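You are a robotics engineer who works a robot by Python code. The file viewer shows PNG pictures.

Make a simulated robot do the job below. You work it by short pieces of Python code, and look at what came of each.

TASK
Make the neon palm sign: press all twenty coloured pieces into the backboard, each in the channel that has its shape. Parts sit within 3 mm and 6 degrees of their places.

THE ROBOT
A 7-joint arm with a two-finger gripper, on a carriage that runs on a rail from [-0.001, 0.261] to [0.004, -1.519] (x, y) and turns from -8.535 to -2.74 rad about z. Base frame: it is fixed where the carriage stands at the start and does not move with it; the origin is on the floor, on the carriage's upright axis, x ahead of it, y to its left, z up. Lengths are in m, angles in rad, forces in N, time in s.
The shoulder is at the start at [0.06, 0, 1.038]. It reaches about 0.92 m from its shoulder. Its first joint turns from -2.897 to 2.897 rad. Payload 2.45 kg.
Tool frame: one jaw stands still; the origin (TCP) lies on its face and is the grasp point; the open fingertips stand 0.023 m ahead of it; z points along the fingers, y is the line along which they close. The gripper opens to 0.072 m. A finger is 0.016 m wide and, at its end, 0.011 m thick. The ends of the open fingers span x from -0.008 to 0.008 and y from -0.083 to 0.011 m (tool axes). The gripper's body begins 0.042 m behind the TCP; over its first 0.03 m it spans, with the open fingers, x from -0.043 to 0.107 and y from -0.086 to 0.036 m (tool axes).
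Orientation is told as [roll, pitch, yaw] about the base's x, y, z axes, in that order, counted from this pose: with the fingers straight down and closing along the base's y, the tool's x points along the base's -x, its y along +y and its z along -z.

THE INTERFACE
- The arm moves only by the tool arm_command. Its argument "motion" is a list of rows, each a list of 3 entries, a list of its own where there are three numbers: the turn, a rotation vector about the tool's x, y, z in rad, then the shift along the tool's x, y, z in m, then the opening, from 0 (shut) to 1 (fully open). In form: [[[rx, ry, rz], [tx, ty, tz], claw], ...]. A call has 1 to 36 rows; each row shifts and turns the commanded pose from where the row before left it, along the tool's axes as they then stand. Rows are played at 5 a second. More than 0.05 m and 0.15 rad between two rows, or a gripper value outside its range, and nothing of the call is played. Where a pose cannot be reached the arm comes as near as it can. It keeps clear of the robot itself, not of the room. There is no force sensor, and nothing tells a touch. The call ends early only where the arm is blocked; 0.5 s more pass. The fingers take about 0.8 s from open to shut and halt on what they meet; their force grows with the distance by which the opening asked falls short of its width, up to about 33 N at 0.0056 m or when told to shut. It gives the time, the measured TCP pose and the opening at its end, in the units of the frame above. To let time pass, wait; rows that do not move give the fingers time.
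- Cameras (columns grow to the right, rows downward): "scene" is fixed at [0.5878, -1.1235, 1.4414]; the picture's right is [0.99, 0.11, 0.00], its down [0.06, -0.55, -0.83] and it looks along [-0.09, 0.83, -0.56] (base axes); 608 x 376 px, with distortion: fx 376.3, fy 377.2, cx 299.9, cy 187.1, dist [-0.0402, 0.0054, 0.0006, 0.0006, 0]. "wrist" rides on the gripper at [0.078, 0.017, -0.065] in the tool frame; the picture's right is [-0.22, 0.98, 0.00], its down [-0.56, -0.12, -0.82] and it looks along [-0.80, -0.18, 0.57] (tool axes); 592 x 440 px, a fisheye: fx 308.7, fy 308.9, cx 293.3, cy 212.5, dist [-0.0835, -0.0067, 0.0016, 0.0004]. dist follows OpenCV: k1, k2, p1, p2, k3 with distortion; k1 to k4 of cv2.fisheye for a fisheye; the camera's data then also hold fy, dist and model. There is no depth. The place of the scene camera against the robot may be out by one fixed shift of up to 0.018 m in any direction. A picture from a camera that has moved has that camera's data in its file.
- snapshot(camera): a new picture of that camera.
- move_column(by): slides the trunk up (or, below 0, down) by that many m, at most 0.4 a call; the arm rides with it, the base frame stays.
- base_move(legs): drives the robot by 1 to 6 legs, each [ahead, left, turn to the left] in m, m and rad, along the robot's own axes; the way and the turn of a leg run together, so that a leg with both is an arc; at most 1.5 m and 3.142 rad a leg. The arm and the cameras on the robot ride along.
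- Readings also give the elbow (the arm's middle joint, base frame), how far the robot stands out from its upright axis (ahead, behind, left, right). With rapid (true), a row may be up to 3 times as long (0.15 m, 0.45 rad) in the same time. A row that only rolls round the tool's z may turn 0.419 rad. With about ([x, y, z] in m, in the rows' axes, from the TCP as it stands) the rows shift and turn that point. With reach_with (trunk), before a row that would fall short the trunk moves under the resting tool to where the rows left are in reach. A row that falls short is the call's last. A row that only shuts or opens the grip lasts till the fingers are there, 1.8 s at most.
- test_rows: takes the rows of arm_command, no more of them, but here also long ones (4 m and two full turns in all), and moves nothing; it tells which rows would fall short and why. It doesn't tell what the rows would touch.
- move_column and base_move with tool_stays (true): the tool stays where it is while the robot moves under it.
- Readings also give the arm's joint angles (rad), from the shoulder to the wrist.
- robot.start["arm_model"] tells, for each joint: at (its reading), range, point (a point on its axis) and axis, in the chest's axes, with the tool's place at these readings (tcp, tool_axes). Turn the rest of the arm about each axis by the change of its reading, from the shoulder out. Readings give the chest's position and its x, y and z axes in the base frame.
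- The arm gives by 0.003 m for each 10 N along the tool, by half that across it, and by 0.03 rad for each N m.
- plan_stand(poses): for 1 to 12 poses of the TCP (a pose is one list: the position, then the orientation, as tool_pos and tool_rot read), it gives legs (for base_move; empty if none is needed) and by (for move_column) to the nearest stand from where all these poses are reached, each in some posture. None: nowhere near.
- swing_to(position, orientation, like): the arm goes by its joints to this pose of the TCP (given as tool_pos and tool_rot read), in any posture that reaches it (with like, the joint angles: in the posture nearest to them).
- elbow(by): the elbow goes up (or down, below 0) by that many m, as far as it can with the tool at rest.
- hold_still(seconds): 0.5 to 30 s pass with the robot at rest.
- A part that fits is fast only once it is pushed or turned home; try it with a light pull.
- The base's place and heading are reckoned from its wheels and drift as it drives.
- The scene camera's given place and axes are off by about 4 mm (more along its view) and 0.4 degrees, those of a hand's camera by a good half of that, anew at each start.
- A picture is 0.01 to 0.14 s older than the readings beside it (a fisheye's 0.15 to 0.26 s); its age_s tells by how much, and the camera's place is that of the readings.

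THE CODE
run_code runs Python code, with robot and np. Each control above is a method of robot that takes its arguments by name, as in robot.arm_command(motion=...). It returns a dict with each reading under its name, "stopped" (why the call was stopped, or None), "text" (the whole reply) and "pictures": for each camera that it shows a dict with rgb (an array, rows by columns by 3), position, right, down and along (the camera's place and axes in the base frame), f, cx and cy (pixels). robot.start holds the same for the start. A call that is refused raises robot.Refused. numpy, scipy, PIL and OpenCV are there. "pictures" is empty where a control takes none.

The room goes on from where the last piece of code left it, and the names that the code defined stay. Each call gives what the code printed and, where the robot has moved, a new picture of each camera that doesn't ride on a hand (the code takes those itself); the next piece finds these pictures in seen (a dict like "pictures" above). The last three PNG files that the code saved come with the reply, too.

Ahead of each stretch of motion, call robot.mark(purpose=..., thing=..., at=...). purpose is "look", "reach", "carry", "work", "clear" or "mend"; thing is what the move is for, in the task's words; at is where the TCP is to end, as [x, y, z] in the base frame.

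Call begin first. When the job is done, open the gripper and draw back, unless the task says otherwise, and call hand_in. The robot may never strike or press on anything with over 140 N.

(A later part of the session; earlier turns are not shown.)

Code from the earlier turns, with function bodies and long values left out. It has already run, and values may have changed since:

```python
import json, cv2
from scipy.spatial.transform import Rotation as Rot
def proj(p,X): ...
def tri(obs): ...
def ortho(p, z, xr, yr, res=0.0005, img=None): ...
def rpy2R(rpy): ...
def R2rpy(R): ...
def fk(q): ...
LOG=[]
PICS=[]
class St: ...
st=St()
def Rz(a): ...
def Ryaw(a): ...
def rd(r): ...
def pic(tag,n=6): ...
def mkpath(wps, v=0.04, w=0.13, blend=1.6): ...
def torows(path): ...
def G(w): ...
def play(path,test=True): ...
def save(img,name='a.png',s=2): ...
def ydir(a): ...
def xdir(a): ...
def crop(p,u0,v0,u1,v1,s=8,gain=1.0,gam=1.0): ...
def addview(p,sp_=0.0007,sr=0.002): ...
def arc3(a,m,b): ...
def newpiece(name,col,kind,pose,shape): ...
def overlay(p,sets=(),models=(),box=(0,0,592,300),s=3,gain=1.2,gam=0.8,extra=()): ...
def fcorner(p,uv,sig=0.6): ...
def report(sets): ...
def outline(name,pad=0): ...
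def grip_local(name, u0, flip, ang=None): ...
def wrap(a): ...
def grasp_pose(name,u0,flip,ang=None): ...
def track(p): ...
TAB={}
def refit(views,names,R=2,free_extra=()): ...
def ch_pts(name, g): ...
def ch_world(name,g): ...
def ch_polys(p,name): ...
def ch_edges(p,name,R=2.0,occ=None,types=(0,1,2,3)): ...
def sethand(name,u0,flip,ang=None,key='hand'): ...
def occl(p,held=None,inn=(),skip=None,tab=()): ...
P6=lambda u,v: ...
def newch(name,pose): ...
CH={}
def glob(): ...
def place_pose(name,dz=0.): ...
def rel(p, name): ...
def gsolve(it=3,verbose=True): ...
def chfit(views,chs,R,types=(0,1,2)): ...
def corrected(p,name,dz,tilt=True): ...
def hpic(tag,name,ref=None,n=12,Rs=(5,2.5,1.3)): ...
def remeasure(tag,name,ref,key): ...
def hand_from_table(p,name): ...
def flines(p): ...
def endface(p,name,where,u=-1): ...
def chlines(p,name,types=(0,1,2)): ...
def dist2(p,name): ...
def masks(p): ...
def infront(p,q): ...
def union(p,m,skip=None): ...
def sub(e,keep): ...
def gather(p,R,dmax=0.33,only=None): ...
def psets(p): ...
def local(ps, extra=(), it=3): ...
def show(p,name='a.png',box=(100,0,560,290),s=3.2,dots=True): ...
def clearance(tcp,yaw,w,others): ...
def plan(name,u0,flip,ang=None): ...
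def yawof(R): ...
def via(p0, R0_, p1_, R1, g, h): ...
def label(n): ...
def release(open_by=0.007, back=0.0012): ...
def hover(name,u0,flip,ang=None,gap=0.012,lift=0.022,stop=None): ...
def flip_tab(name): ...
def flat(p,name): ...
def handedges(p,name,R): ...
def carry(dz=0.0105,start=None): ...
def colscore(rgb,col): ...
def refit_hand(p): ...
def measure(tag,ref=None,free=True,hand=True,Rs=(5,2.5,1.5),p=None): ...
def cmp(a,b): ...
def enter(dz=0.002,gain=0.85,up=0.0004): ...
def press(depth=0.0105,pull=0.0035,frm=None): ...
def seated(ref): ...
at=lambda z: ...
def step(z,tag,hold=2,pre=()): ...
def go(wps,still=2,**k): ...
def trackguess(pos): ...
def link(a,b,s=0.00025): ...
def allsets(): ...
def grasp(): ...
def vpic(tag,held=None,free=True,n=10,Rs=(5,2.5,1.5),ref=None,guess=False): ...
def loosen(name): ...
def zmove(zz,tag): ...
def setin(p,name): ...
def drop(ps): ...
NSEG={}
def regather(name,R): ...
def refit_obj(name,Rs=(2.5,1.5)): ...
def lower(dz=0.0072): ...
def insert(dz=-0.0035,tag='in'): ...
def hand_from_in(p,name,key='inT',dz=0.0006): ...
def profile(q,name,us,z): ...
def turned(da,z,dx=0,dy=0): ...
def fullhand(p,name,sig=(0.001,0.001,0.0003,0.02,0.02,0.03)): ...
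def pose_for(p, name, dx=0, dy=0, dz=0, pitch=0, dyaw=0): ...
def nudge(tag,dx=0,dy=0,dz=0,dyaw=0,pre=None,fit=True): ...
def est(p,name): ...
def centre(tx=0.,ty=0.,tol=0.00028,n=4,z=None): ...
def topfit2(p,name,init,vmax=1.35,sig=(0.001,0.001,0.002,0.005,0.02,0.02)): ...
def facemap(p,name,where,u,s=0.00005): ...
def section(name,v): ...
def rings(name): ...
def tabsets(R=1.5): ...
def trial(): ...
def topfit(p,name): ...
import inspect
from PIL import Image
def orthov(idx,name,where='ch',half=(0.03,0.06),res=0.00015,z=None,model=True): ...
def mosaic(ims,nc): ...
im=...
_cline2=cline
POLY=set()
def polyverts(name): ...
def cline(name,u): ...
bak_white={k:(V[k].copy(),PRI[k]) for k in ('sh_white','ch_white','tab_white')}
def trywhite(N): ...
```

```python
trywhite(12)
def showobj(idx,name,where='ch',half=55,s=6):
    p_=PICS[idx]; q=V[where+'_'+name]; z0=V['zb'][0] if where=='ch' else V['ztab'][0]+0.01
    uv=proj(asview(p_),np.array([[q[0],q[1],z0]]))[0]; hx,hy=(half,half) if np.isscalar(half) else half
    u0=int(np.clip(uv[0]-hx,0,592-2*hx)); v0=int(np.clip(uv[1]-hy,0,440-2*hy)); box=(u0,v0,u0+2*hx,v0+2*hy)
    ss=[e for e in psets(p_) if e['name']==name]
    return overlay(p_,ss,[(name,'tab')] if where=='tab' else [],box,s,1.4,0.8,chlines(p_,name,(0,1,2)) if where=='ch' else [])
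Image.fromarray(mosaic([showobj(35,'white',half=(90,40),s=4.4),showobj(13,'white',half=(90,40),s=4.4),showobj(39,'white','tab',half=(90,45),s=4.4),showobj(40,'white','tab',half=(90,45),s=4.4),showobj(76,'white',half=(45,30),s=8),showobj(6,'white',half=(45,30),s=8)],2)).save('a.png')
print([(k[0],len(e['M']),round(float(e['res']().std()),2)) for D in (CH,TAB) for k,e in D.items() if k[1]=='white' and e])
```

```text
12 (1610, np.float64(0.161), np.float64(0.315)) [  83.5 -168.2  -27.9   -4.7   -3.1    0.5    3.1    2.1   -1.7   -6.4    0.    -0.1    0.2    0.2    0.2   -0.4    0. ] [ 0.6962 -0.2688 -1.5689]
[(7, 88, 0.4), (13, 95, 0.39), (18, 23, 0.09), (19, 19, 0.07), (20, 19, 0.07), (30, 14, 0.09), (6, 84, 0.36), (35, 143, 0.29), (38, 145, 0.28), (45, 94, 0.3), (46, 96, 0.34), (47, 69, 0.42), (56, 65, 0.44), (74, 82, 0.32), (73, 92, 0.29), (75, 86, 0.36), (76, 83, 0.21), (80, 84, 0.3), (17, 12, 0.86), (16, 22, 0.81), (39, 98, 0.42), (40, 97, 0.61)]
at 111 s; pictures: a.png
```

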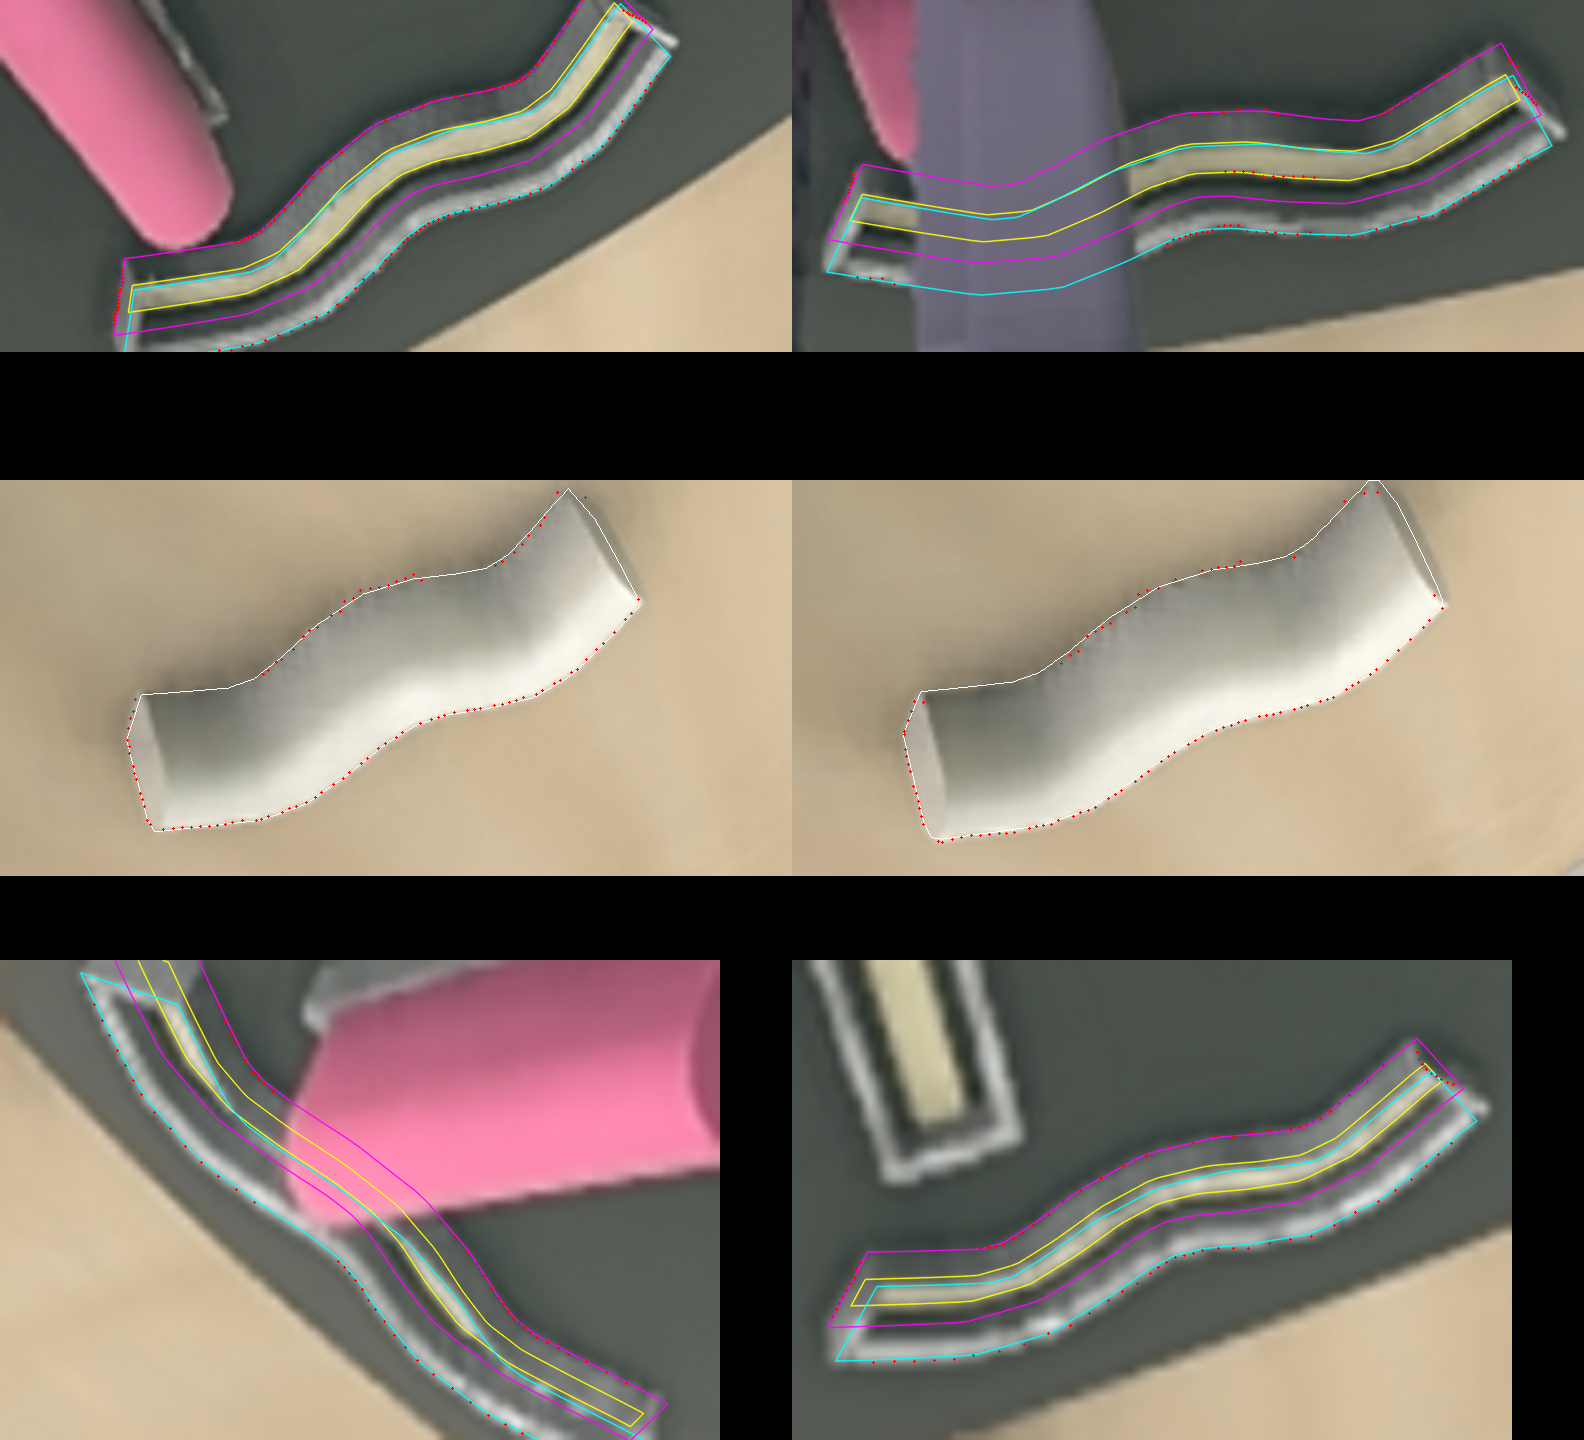

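```python
q=V['sh_white'].copy(); sg=PRI['sh_white'][1].copy(); q[0]=0.0850; q[1:3]=0; sg[1:3]=0.002; q[9]-=0.0004; m=7; q[3+m:]=0; sg[3+m:]=1e-9
setp('sh_white',q,sg); V['ch_white'][1]+=0.0002
print(refit_obj('white',(1.2,1.2,1.5,1.5)),(V['sh_white']*1e3).round(1),V['ch_white'])
Image.fromarray(mosaic([showobj(35,'white',half=(95,50),s=4.2),showobj(13,'white',half=(95,50),s=4.2),showobj(39,'white','tab',half=(95,50),s=4.2),showobj(46,'white',half=(50,40),s=6)],2)).save('a.png')
print([(k[0],len(e['M']),round(float(e['res']().std()),2)) for D in (CH,TAB) for k,e in D.items() if k[1]=='white' and e])
```

```text
(1574, np.float64(0.146), np.float64(0.243)) [83.9  0.   0.1 -4.7 -3.   0.5  3.1  2.1 -2.  -6.8  0.   0.   0.   0.   0.   0.   0. ] [ 0.6963 -0.2685 -1.5642]
[(7, 89, 0.26), (13, 100, 0.28), (18, 22, 0.12), (19, 19, 0.08), (20, 19, 0.09), (30, 13, 0.1), (6, 77, 0.17), (35, 147, 0.17), (38, 151, 0.14), (45, 95, 0.13), (46, 97, 0.2), (47, 72, 0.21), (56, 54, 0.07), (74, 74, 0.08), (73, 84, 0.08), (75, 76, 0.13), (76, 76, 0.07), (80, 75, 0.09), (17, 12, 0.93), (16, 20, 0.91), (39, 104, 0.37), (40, 98, 0.51)]
at 111 s; pictures: a.png
```

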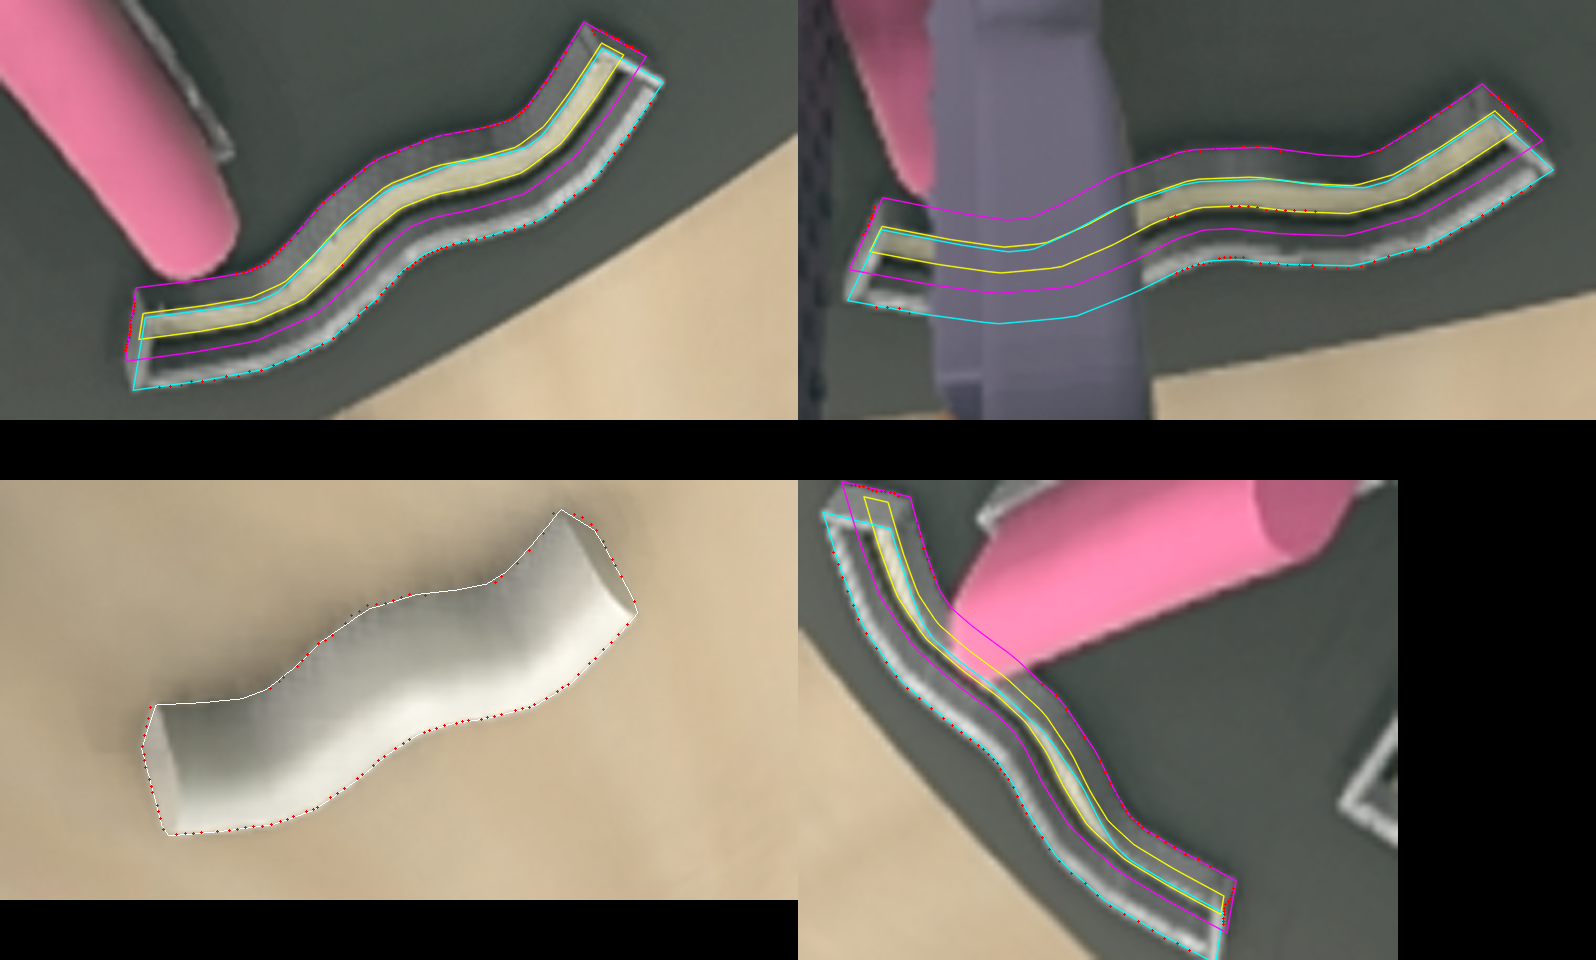

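```python
gsolve(2)
plan('white',0,True)
p=hover('white',0,True); show(p)
```

```text
it 0 n 27982 mad 0.178
it 1 n 27982 mad 0.164
white grasp [ 0.7532 -0.5521  0.8698] 80 w 14.3 [(9, None), (9, None)] | place [ 0.6866 -0.268   0.8834] 90 [(9, None), (9, None)]
t 114.5 meas [ 0.7502 -0.5522  0.8929] rpy [-0.11 -0.29 79.76] w 0.0262 | meas-cmd mm [-0.9 -1.7  0.5] deg [ 0.26 -0.16  0.17] | q [0.321, 1.183, 0.529, 0.862, -0.923, 1.417, -1.705] chest z 1.0365 stopped None
(81, 'white', 118, -0.18, 0.34) (81, 'gA', 51, -0.17, 0.41) (81, 'gB', 92, -0.08, 0.49) (81, 'gC', 117, -0.04, 0.31) 
tool - grasp [-1.8999  2.9204 21.8598] yaw 0.33 track [-1.1386 -2.9227 -0.717 ]
at 115 s; pictures: scene, a.png
```

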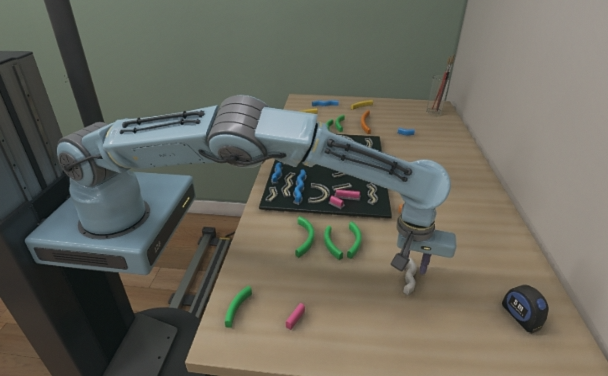

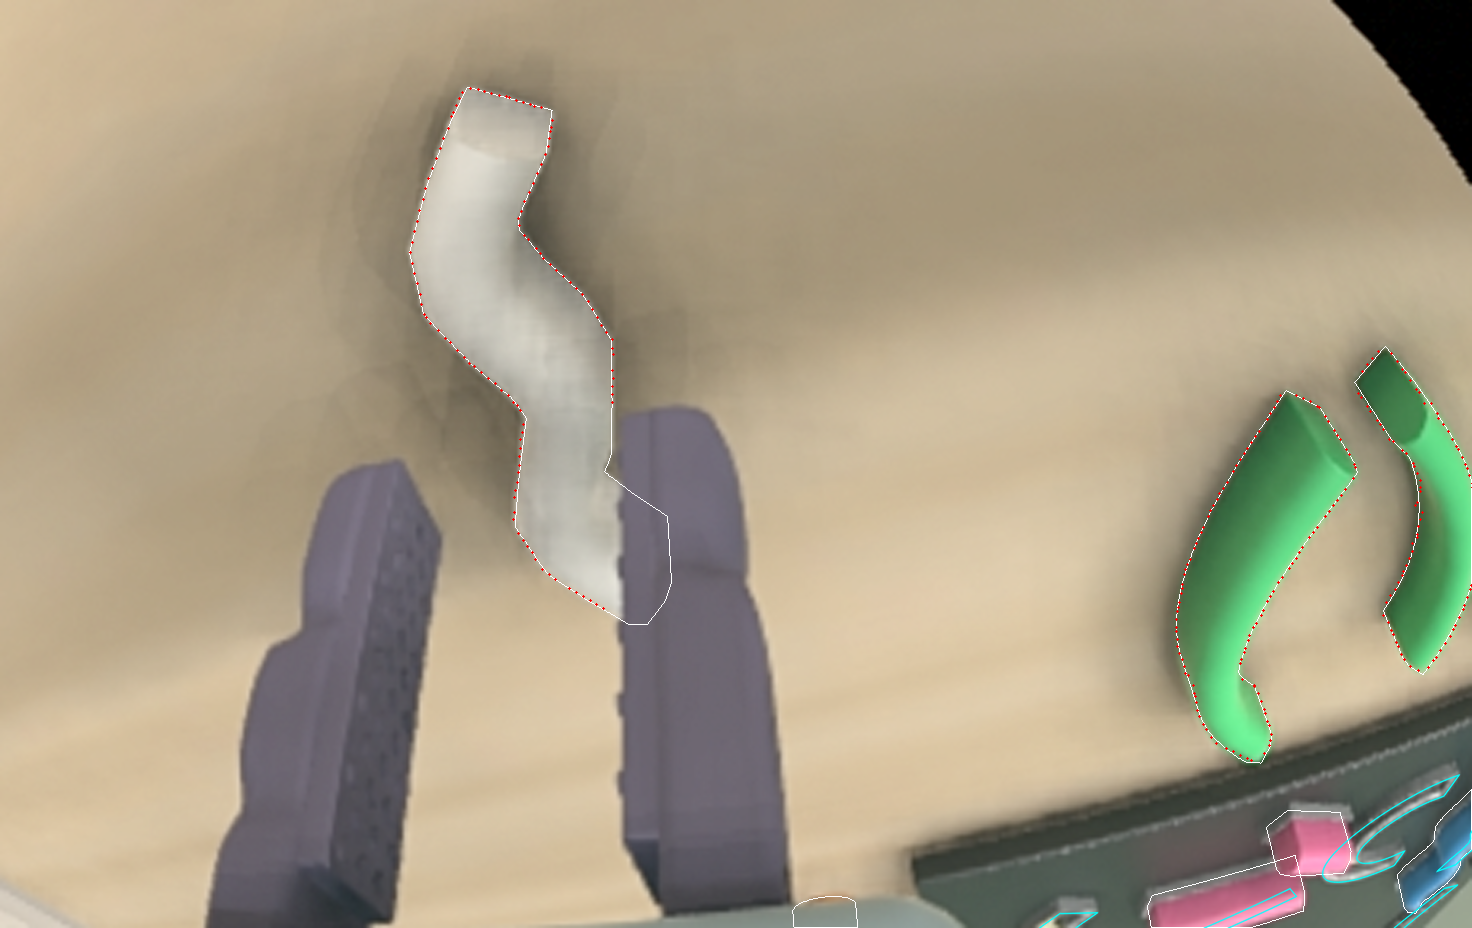

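```python
q=grasp(); show(q)
```

```text
t 116.3 meas [ 0.7539 -0.5507  0.87  ] rpy [-0.17  0.06 79.24] w 0.0136 | meas-cmd mm [ 0.3 -1.6 -0.5] deg [ 0.17 -0.21 -0.01] | q [0.309, 1.22, 0.517, 0.848, -0.923, 1.386, -1.679] chest z 1.0365 stopped None
(82, 'gA', 13, -0.19, 0.53) (82, 'gB', 85, -0.14, 0.6) (82, 'gC', 114, -0.13, 0.3) (82, 'flat', 4, -0.0, 0.01) (82, 'white', 80, -0.07, 0.38) (82, 'link', 6, -0.37, 1.46) 
hand [   -0.4514   -10.6699   -30.067      2.681      2.5062 -3085.3649] sd [0.1331 0.1491 0.2233 2.8991 6.5915 3.6084] planned [    0.       -11.1651   -31.         0.         0.     -3141.5927]
at 116 s; pictures: scene, a.png
```

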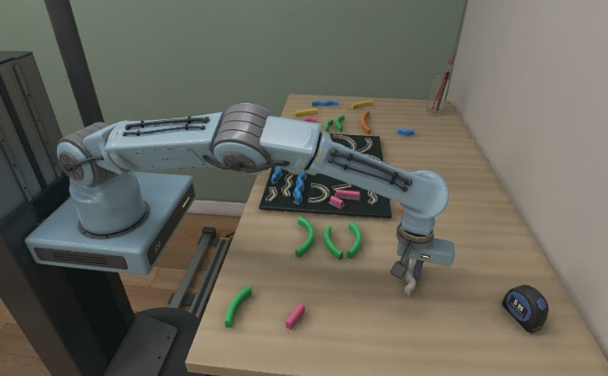

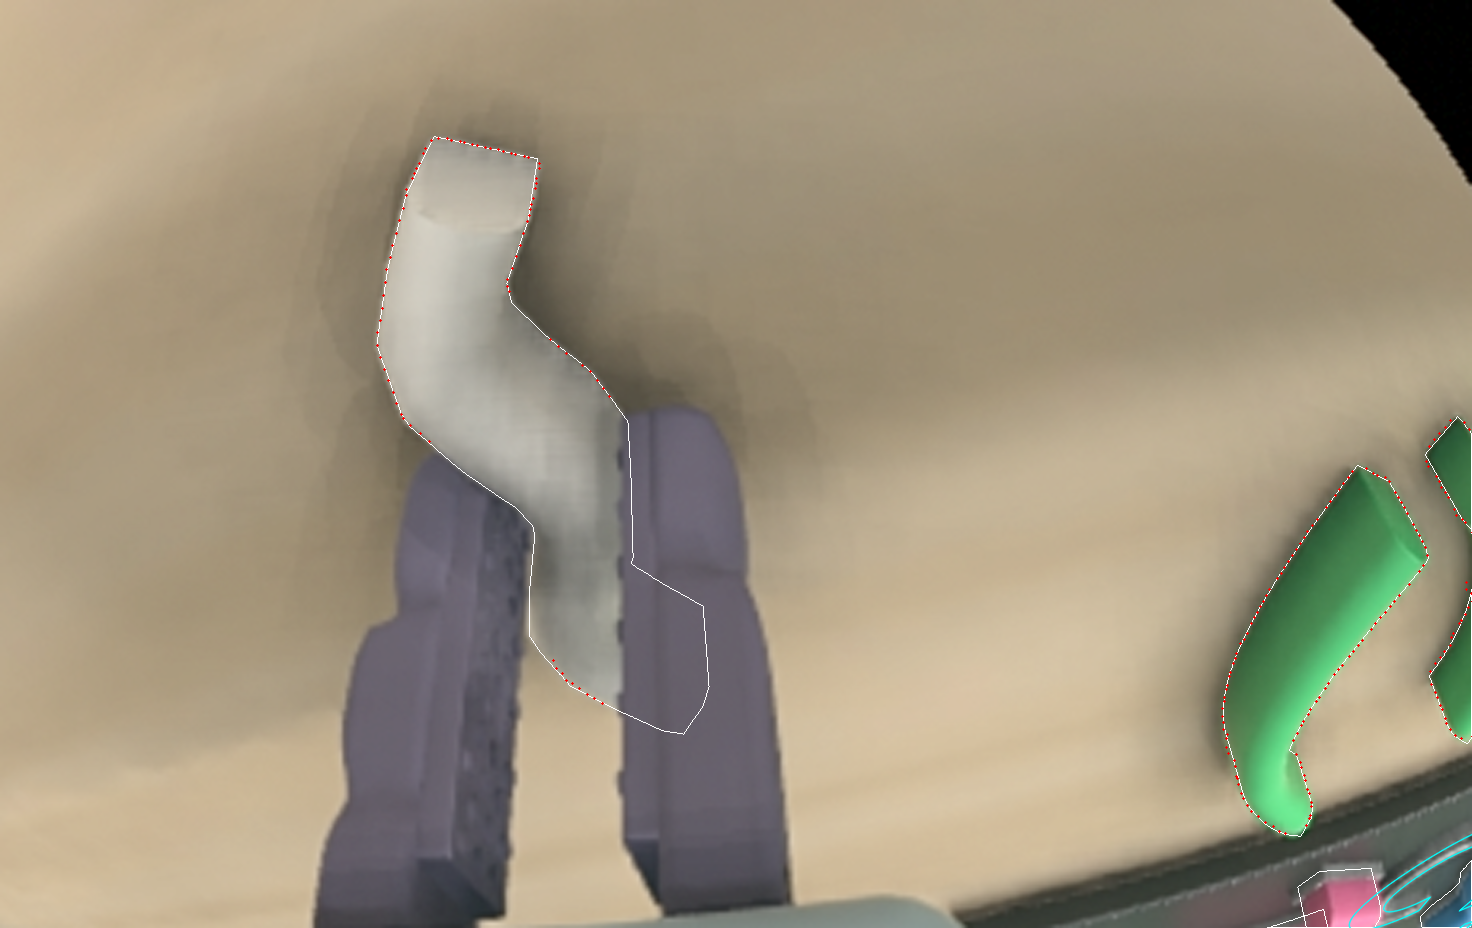

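```python
p=carry(0.0095); show(p)
```

```text
t 119.4 meas [ 0.6882 -0.2633  0.8918] rpy [ 0.    0.11 86.63] w 0.0136 | meas-cmd mm [ 0.7  1.9 -0.3] deg [-0.01  0.1  -0.3 ] | q [-0.031, 1.08, 0.59, 1.154, -0.948, 1.262, -1.222] chest z 1.0364 stopped None
in-hand change [-0.  -0.   0.  -0.6  0.  -0.3]
(83, 'white', 63, 0.08, 0.14) (83, 'white', 85, -0.09, 0.31) 
piece in channel mm [-0.93  0.16  8.48] deg [-0.05 -0.19 -0.32] track [-0.8 -0.6 -1.2] hand [   -0.5   -10.7   -30.1     2.2     2.6 -3085.7] n 1025
at 119 s; pictures: scene, a.png
```

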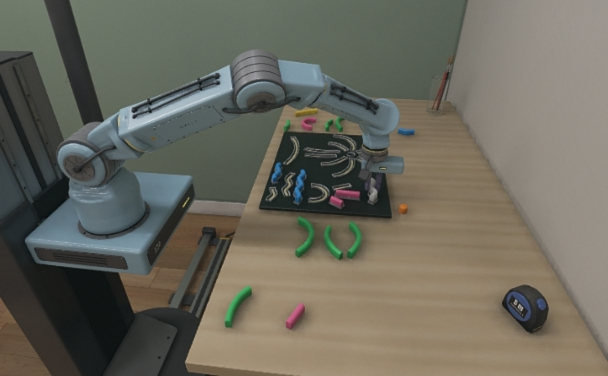

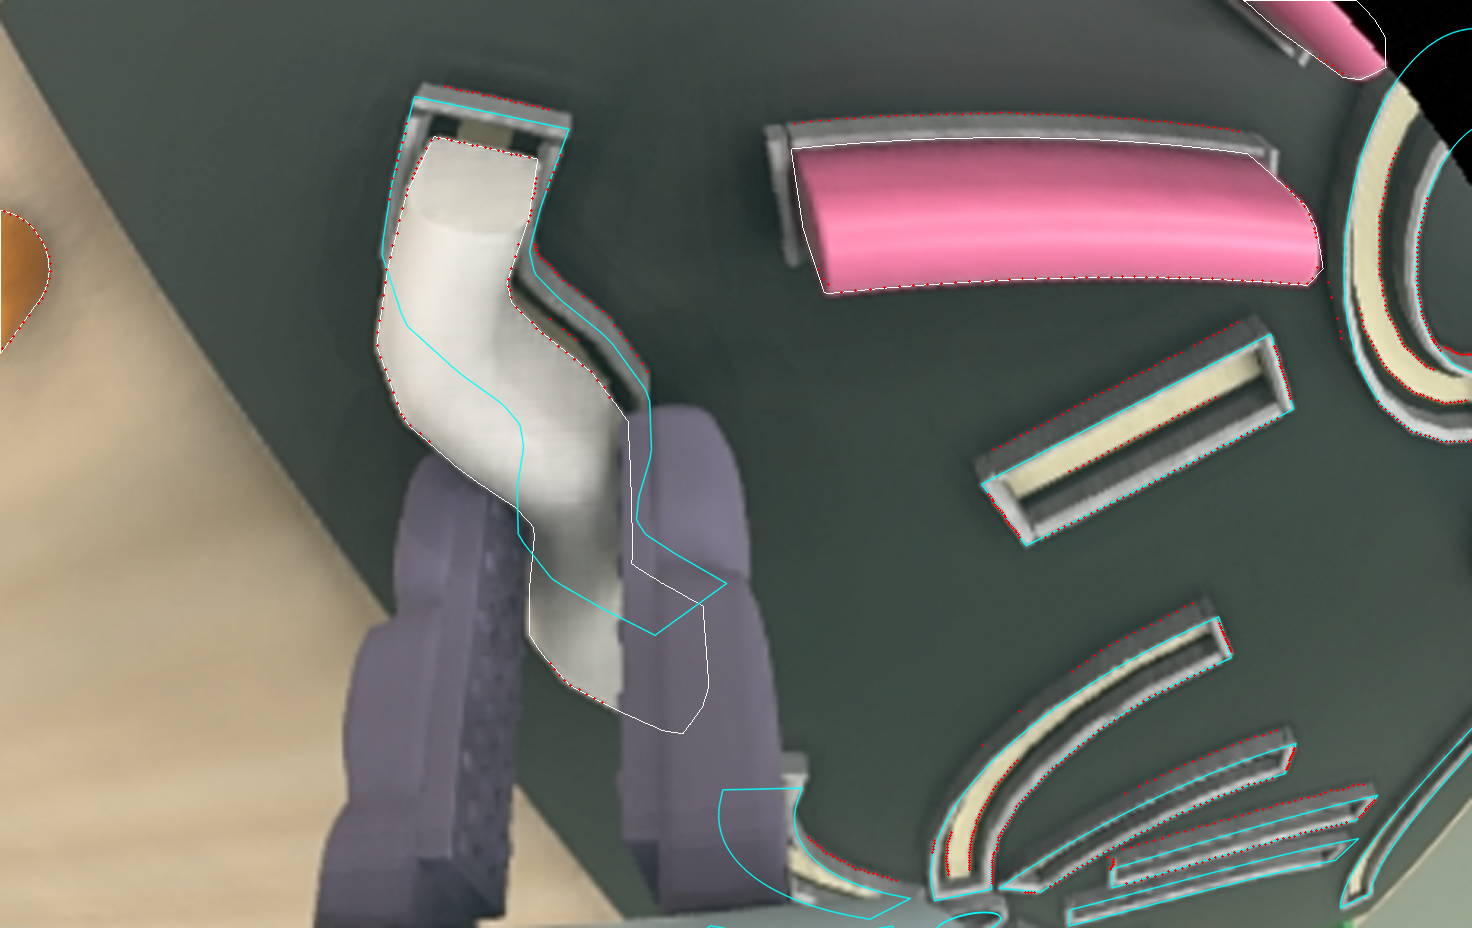

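```python
p=lower(0.0068)
```

```text
t 120.3 meas [ 0.6871 -0.267   0.8899] rpy [ 0.    0.11 87.2 ] w 0.0136 | meas-cmd mm [-0.2 -0.7 -0.6] deg [-0.2   0.14 -0.05] | q [-0.028, 1.082, 0.592, 1.155, -0.948, 1.258, -1.23] chest z 1.0364 stopped None
in-hand change [-0.   0.   0.   0.3  0.3  1. ]
(84, 'white', 56, 0.04, 0.12) (84, 'white', 87, -0.15, 0.38) 
piece in channel mm [0.74 0.38 7.2 ] deg [-0.05 -0.16  0.24] track [-0.3 -1.2 -0.8] hand [   -0.5   -10.6   -30.1     2.5     2.8 -3084.8] n 1010
at 120 s; pictures: scene
```

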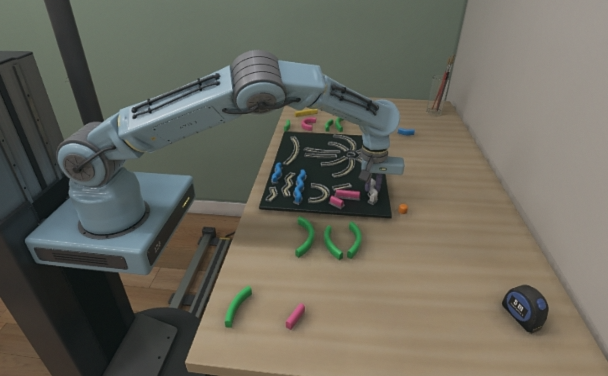

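```python
def corrected2(p,name,dz,gain=1.0,gr=None):
    t,R=place_pose(name,dz); Rt,tt=toolpose(p); d=Rot.from_matrix(R@Rt.T).as_rotvec(); e=t-tt; e[:2]*=gain
    return p['cp']+e, rv(d*(gain if gr is None else gr))@p['cR']
def insert(dz=-0.0035,tag='in',gain=1.0,gr=None,dwell=2):
    name=st.cur['name']; p=st.cur['pl']; t,R=corrected2(p,name,0.,gain,gr); st.seat=t.copy(); st.Rs=R
    robot.mark(purpose='work',thing=label(name),at=place_pose(name,0.)[0].round(4).tolist())
    z0=st.p[2]-t[2]; zz=([max(0.0078,z0-0.002)] if z0>0.0085 else [])+[min(z0,0.0064),0.0035,0.0,dz]
    play([(t+[0,0,z],R,0.) for z in zz+[dz]*dwell])
    return measure(tag,ref=p,free=False,hand=False,Rs=(3,1.5))
p=insert(dz=-0.004,gain=0.7); topfit(p,'white'); show(p)
```

```text
t 121.6 meas [ 0.6876 -0.2662  0.8846] rpy [-0.29 -0.17 87.15] w 0.0136 | meas-cmd mm [ 0.6 -0.4  5.3] deg [-0.04 -0.12  0.06] | q [-0.026, 1.089, 0.592, 1.166, -0.946, 1.232, -1.215] chest z 1.0365 stopped None
(85, 'white', 65, 0.04, 0.13) 
piece in channel mm [ 0.13 -0.16  1.4 ] deg [0.27 0.15 0.11] track [-0.7 -1.2  4.5] hand [   -0.5   -10.6   -30.1     2.5     2.8 -3084.8] n 915
85 in_white [ 0.49 -0.16  1.51  5.66 -3.41 -2.39] sd [0.3 0.2 0.4 4.9 4.8 4.4] n 45 res -0.01 0.22
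        +end z 1.7 -end z 1.4  +end y -0.27 -end y -0.05
at 122 s; pictures: scene, a.png
```

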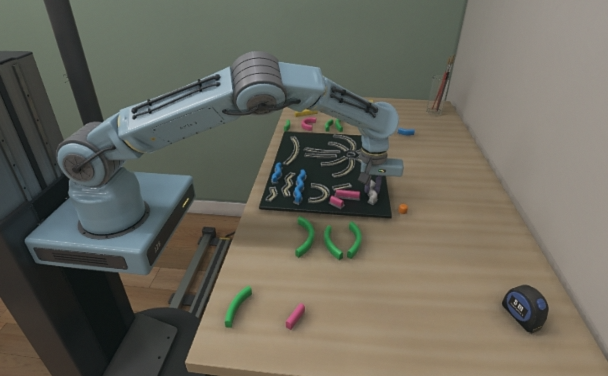

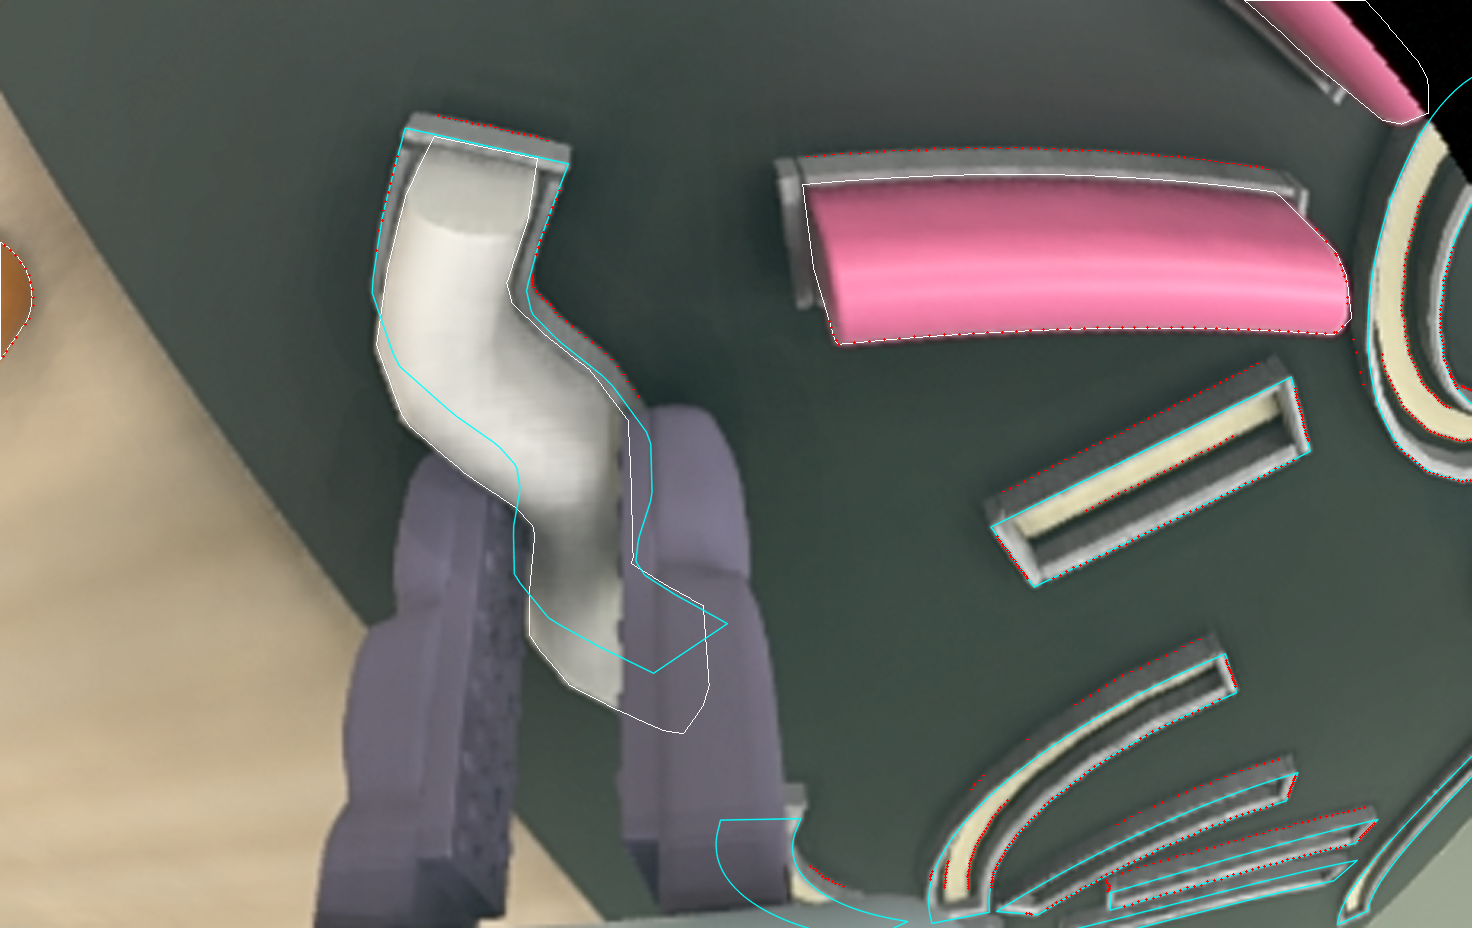

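```python
p=zmove([-0.0092],'press'); topfit(p,'white')
```

```text
t 122.3 meas [ 0.6875 -0.2663  0.8845] rpy [-0.69 -0.46 87.15] w 0.0136 | meas-cmd mm [ 0.5 -0.5 10.4] deg [ 0.23 -0.54  0.06] | q [-0.026, 1.089, 0.59, 1.169, -0.946, 1.223, -1.21] chest z 1.0368 stopped None
(86, 'white', 65, 0.04, 0.13) 
piece in channel mm [ 0.12 -0.09  1.35] deg [0.62 0.2  0.1 ] track [-0.9 -1.2  9.6] hand [   -0.5   -10.6   -30.1     2.5     2.8 -3084.8] n 904
86 press_white [ 0.57 -0.09  1.52 10.86 -4.24 -3.03] sd [0.3 0.2 0.4 4.9 4.8 4.5] n 46 res -0.01 0.23
        +end z 1.7 -end z 1.3  +end y -0.23 -end y 0.05
at 122 s; pictures: scene
```

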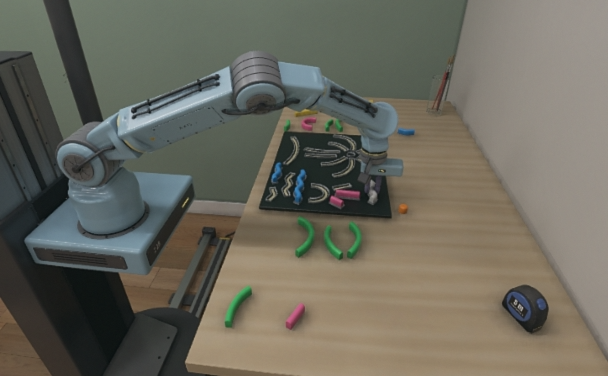

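```python
p=zmove([-0.002,0.0047],'pull'); topfit(p,'white')
```

```text
t 123.2 meas [ 0.6877 -0.2662  0.8846] rpy [-0.11 -0.23 87.09] w 0.0136 | meas-cmd mm [ 0.7 -0.4 -3.4] deg [0.03 0.05 0.01] | q [-0.026, 1.087, 0.588, 1.166, -0.941, 1.234, -1.216] chest z 1.0371 stopped None
(87, 'white', 65, 0.03, 0.13) 
piece in channel mm [ 0.1  -0.14  1.38] deg [0.2  0.17 0.07] track [-0.7 -1.2 -4.2] hand [   -0.5   -10.6   -30.1     2.5     2.8 -3084.8] n 907
87 pull_white [ 0.63 -0.25  1.69  4.35 -3.85 -2.3 ] sd [0.3 0.2 0.4 4.9 4.7 4.5] n 46 res -0.0 0.22
        +end z 1.9 -end z 1.5  +end y -0.36 -end y -0.14
at 123 s; pictures: scene
```

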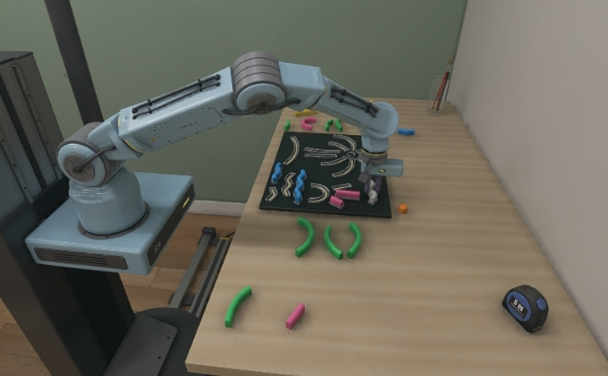

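```python
setin(p,'white'); drop((86,87)); release(open_by=0.007)
for l in LOG:
    if 24<l['t']<52: print(round(l['t'],1),(l['cp']*1e3).round(1),'meas z',round(l['mp'][2]*1e3,1),((l['mp']-l['cp'])*1e3).round(1),np.degrees(Rot.from_matrix(l['mR']@l['cR'].T).as_rotvec()).round(2),round(l['w']*1e3,1))
```

```text
t 124.6 meas [ 0.6855 -0.2648  0.8984] rpy [-0.23 -0.34 87.09] w 0.0217 | meas-cmd mm [-0.3  0.9 -0.2] deg [ 0.14 -0.07  0.  ] | q [-0.024, 1.061, 0.592, 1.173, -0.934, 1.253, -1.227] chest z 1.0373 stopped None
27.3 [ 465.2 -470.5  891.4] meas z 890.8 [ 0.6 -1.3 -0.6] [-0.01  0.11 -0.05] 25.0
28.9 [ 462.8 -470.3  870. ] meas z 868.8 [-0.2 -1.6 -1.2] [0.05 0.19 0.14] 13.1
31.4 [ 510.2 -263.5  892.6] meas z 892.0 [-3.2 -1.2 -0.6] [0.03 0.05 0.2 ] 13.1
32.2 [ 510.  -262.   889.1] meas z 887.8 [-1.6 -1.8 -1.3] [-0.16 -0.07 -0.03] 13.1
32.7 [ 510.  -262.   889.1] meas z 887.8 [-1.4 -2.  -1.3] [-0.16 -0.07 -0.03] 13.1
33.7 [ 509.6 -262.7  885.8] meas z 884.8 [-2.4 -2.3 -1. ] [-0.1   0.04 -0.29] 13.1
35.4 [ 509.6 -262.7  888.3] meas z 887.8 [-1.7  0.1 -0.5] [-0.27  0.16  0.11] 13.1
36.3 [ 509.6 -262.7  873.8] meas z 882.6 [-2.4 -1.6  8.8] [-0.27  0.16 -0.  ] 13.1
37.1 [ 509.6 -262.7  887.3] meas z 886.6 [-1.3 -1.5 -0.7] [-0.27  0.21 -0.  ] 13.1
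38.1 [ 509.6 -262.7  868.3] meas z 881.8 [-3.3 -0.5 13.5] [-0.16  0.04 -0.  ] 13.1
38.9 [ 509.6 -262.7  887.3] meas z 886.8 [-1.4  0.8 -0.5] [-0.27  0.16  0.11] 13.1
39.8 [ 509.6 -262.7  875.8] meas z 882.3 [-2.6 -1.2  6.5] [-0.16  0.15 -0.  ] 13.1
40.5 [ 509.6 -262.7  883.6] meas z 883.1 [-1.9 -0.1 -0.5] [-0.33  0.22 -0.  ] 13.1
41.2 [ 509.6 -262.7  884.3] meas z 883.5 [-1.8 -0.2 -0.8] [-0.27  0.33  0.11] 13.1
41.9 [ 509.6 -262.7  885. ] meas z 884.1 [-2.6 -0.2 -0.9] [-0.16  0.1   0.05] 13.1
43.2 [ 509.6 -262.7  863.3] meas z 882.3 [-1.9 -1.4 19. ] [ 0.   -0.31 -0.  ] 13.1
44.1 [ 509.6 -262.7  885.1] meas z 884.5 [-1.7 -2.7 -0.6] [-0.04  0.32 -0.  ] 13.1
45.6 [ 510.8 -262.7  896.3] meas z 894.7 [ 0.3 -0.6 -1.6] [ 0.01 -0.14  0.11] 19.8
49.3 [ 710.  -687.2  891.6] meas z 891.6 [-0.7 -1.8 -0. ] [0.19 0.18 0.02] 23.5
51.1 [ 706.3 -686.4  869.3] meas z 869.2 [ 0.7 -1.1 -0.1] [-0.01 -0.19 -0.11] 10.8
at 125 s; pictures: scene
```

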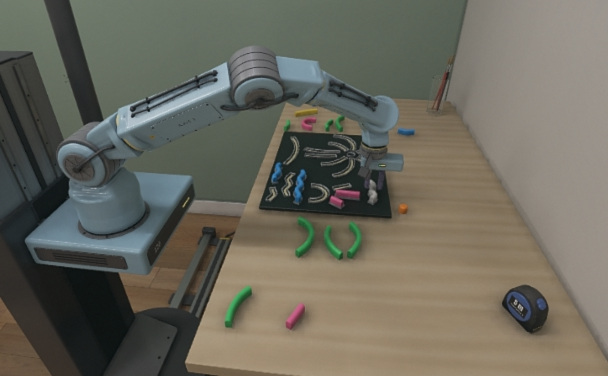

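```python
print(V['cs']*1e3,V['zb'],V['ztab'])
plan('pinkM',0,False)
p=hover('pinkM',0,False); show(p)
```

```text
[3.0069 0.4902 8.519  5.3157 6.5    7.2    2.3647 1.    ] [0.8524] [0.8388]
pinkM grasp [ 0.5318 -0.6778  0.8698] 64 w 11.6 [(9, None), (9, None)] | place [ 0.6107 -0.2401  0.8834] 26 [(9, None), (9, None)]
t 128.3 meas [ 0.5289 -0.6759  0.8895] rpy [ 0.11 -0.29 64.52] w 0.0227 | meas-cmd mm [-1.1 -0.3 -2.8] deg [ 0.31 -0.02  0.34] | q [0.803, 0.803, 0.543, 1.799, -0.813, 0.827, -1.283] chest z 1.0377 stopped None
(88, 'pinkM', 78, 0.06, 0.34) (88, 'gA', 75, -0.01, 0.24) (88, 'gB', 18, 0.01, 0.18) (88, 'gD', 86, -0.08, 0.23) 
tool - grasp [-0.823   3.883  19.5419] yaw 0.24 track [-2.1086 -1.2426 -3.0236]
at 128 s; pictures: scene, a.png
```

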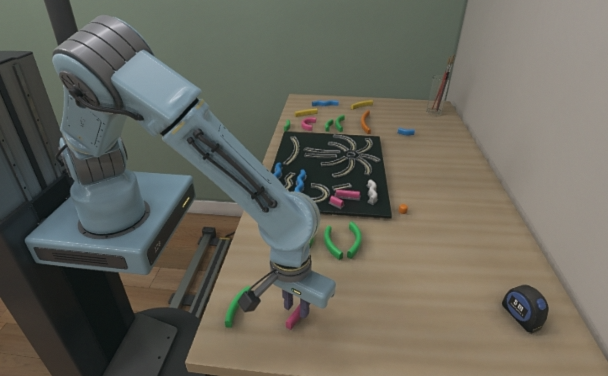

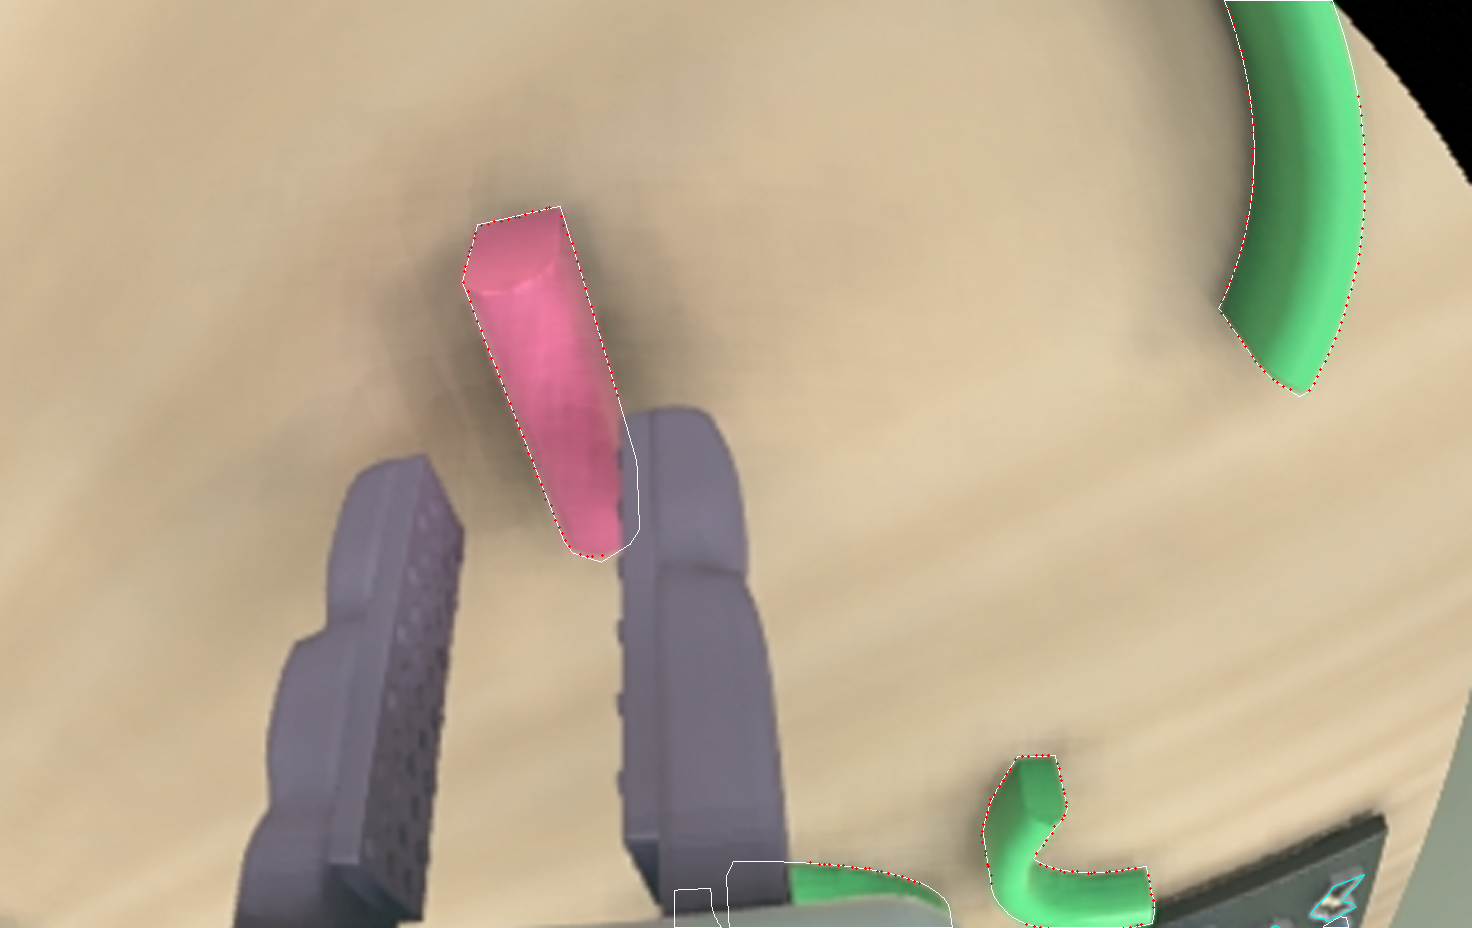

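```python
src=inspect.getsource(grasp).replace("dp,dr=track(p)\n","dp,dr=track(p); dp=dp.copy(); dp[2]=np.clip(dp[2],-0.0013,0.001)\n")
import linecache
def define(src,fn=[0]):
    fn[0]+=1; name='def%d'%fn[0]; linecache.cache[name]=(len(src),None,src.splitlines(True),name); exec(compile(src,name,'exec'),globals())
define(src)
q=grasp()
if abs(V['hand_pinkM'][2]+0.031)<0.0021 and st.w>0.009: p=carry(0.0095); show(p)
```

```text
t 130.0 meas [ 0.534  -0.6749  0.8704] rpy [ 0.06  0.06 63.94] w 0.0105 | meas-cmd mm [ 0.7  1.4 -0.7] deg [ 0.33  0.01 -0.  ] | q [0.775, 0.841, 0.511, 1.785, -0.829, 0.791, -1.241] chest z 1.0377 stopped None
(89, 'gA', 68, -0.0, 0.2) (89, 'gD', 78, -0.05, 0.37) (89, 'flat', 4, -0.0, 0.0) (89, 'pinkM', 52, 0.03, 0.31) (89, 'link', 6, 1.04, 2.27) 
hand [ -1.4682  -5.6925 -29.9544   0.0242  -0.4985  10.2376] sd [0.1535 0.0806 0.2233 4.1975 2.4097 2.8819] planned [  0.      -6.3092 -31.       0.       0.       0.    ]
t 133.9 meas [ 0.6149 -0.2392  0.8912] rpy [ 0.17 -0.11 25.55] w 0.0105 | meas-cmd mm [ 2.1 -1.2 -1.2] deg [ 0.22 -0.05  0.04] | q [-0.141, 0.906, 0.405, 1.471, -0.684, 0.991, -0.033] chest z 1.0375 stopped None
in-hand change [ -0.   -0.2   0.    0.5  -0.7 -10.7]
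(90, 'pinkM', 24, -0.03, 0.11) (90, 'pinkM', 51, -0.07, 0.32) 
piece in channel mm [ 2.48 -0.02  8.74] deg [ 0.19 -0.27 -0.57] track [ 1.4 -0.4 -1.3] hand [ -1.5  -5.9 -29.9   0.5  -1.2  -0.5] n 1362
at 134 s; pictures: scene, a.png
```

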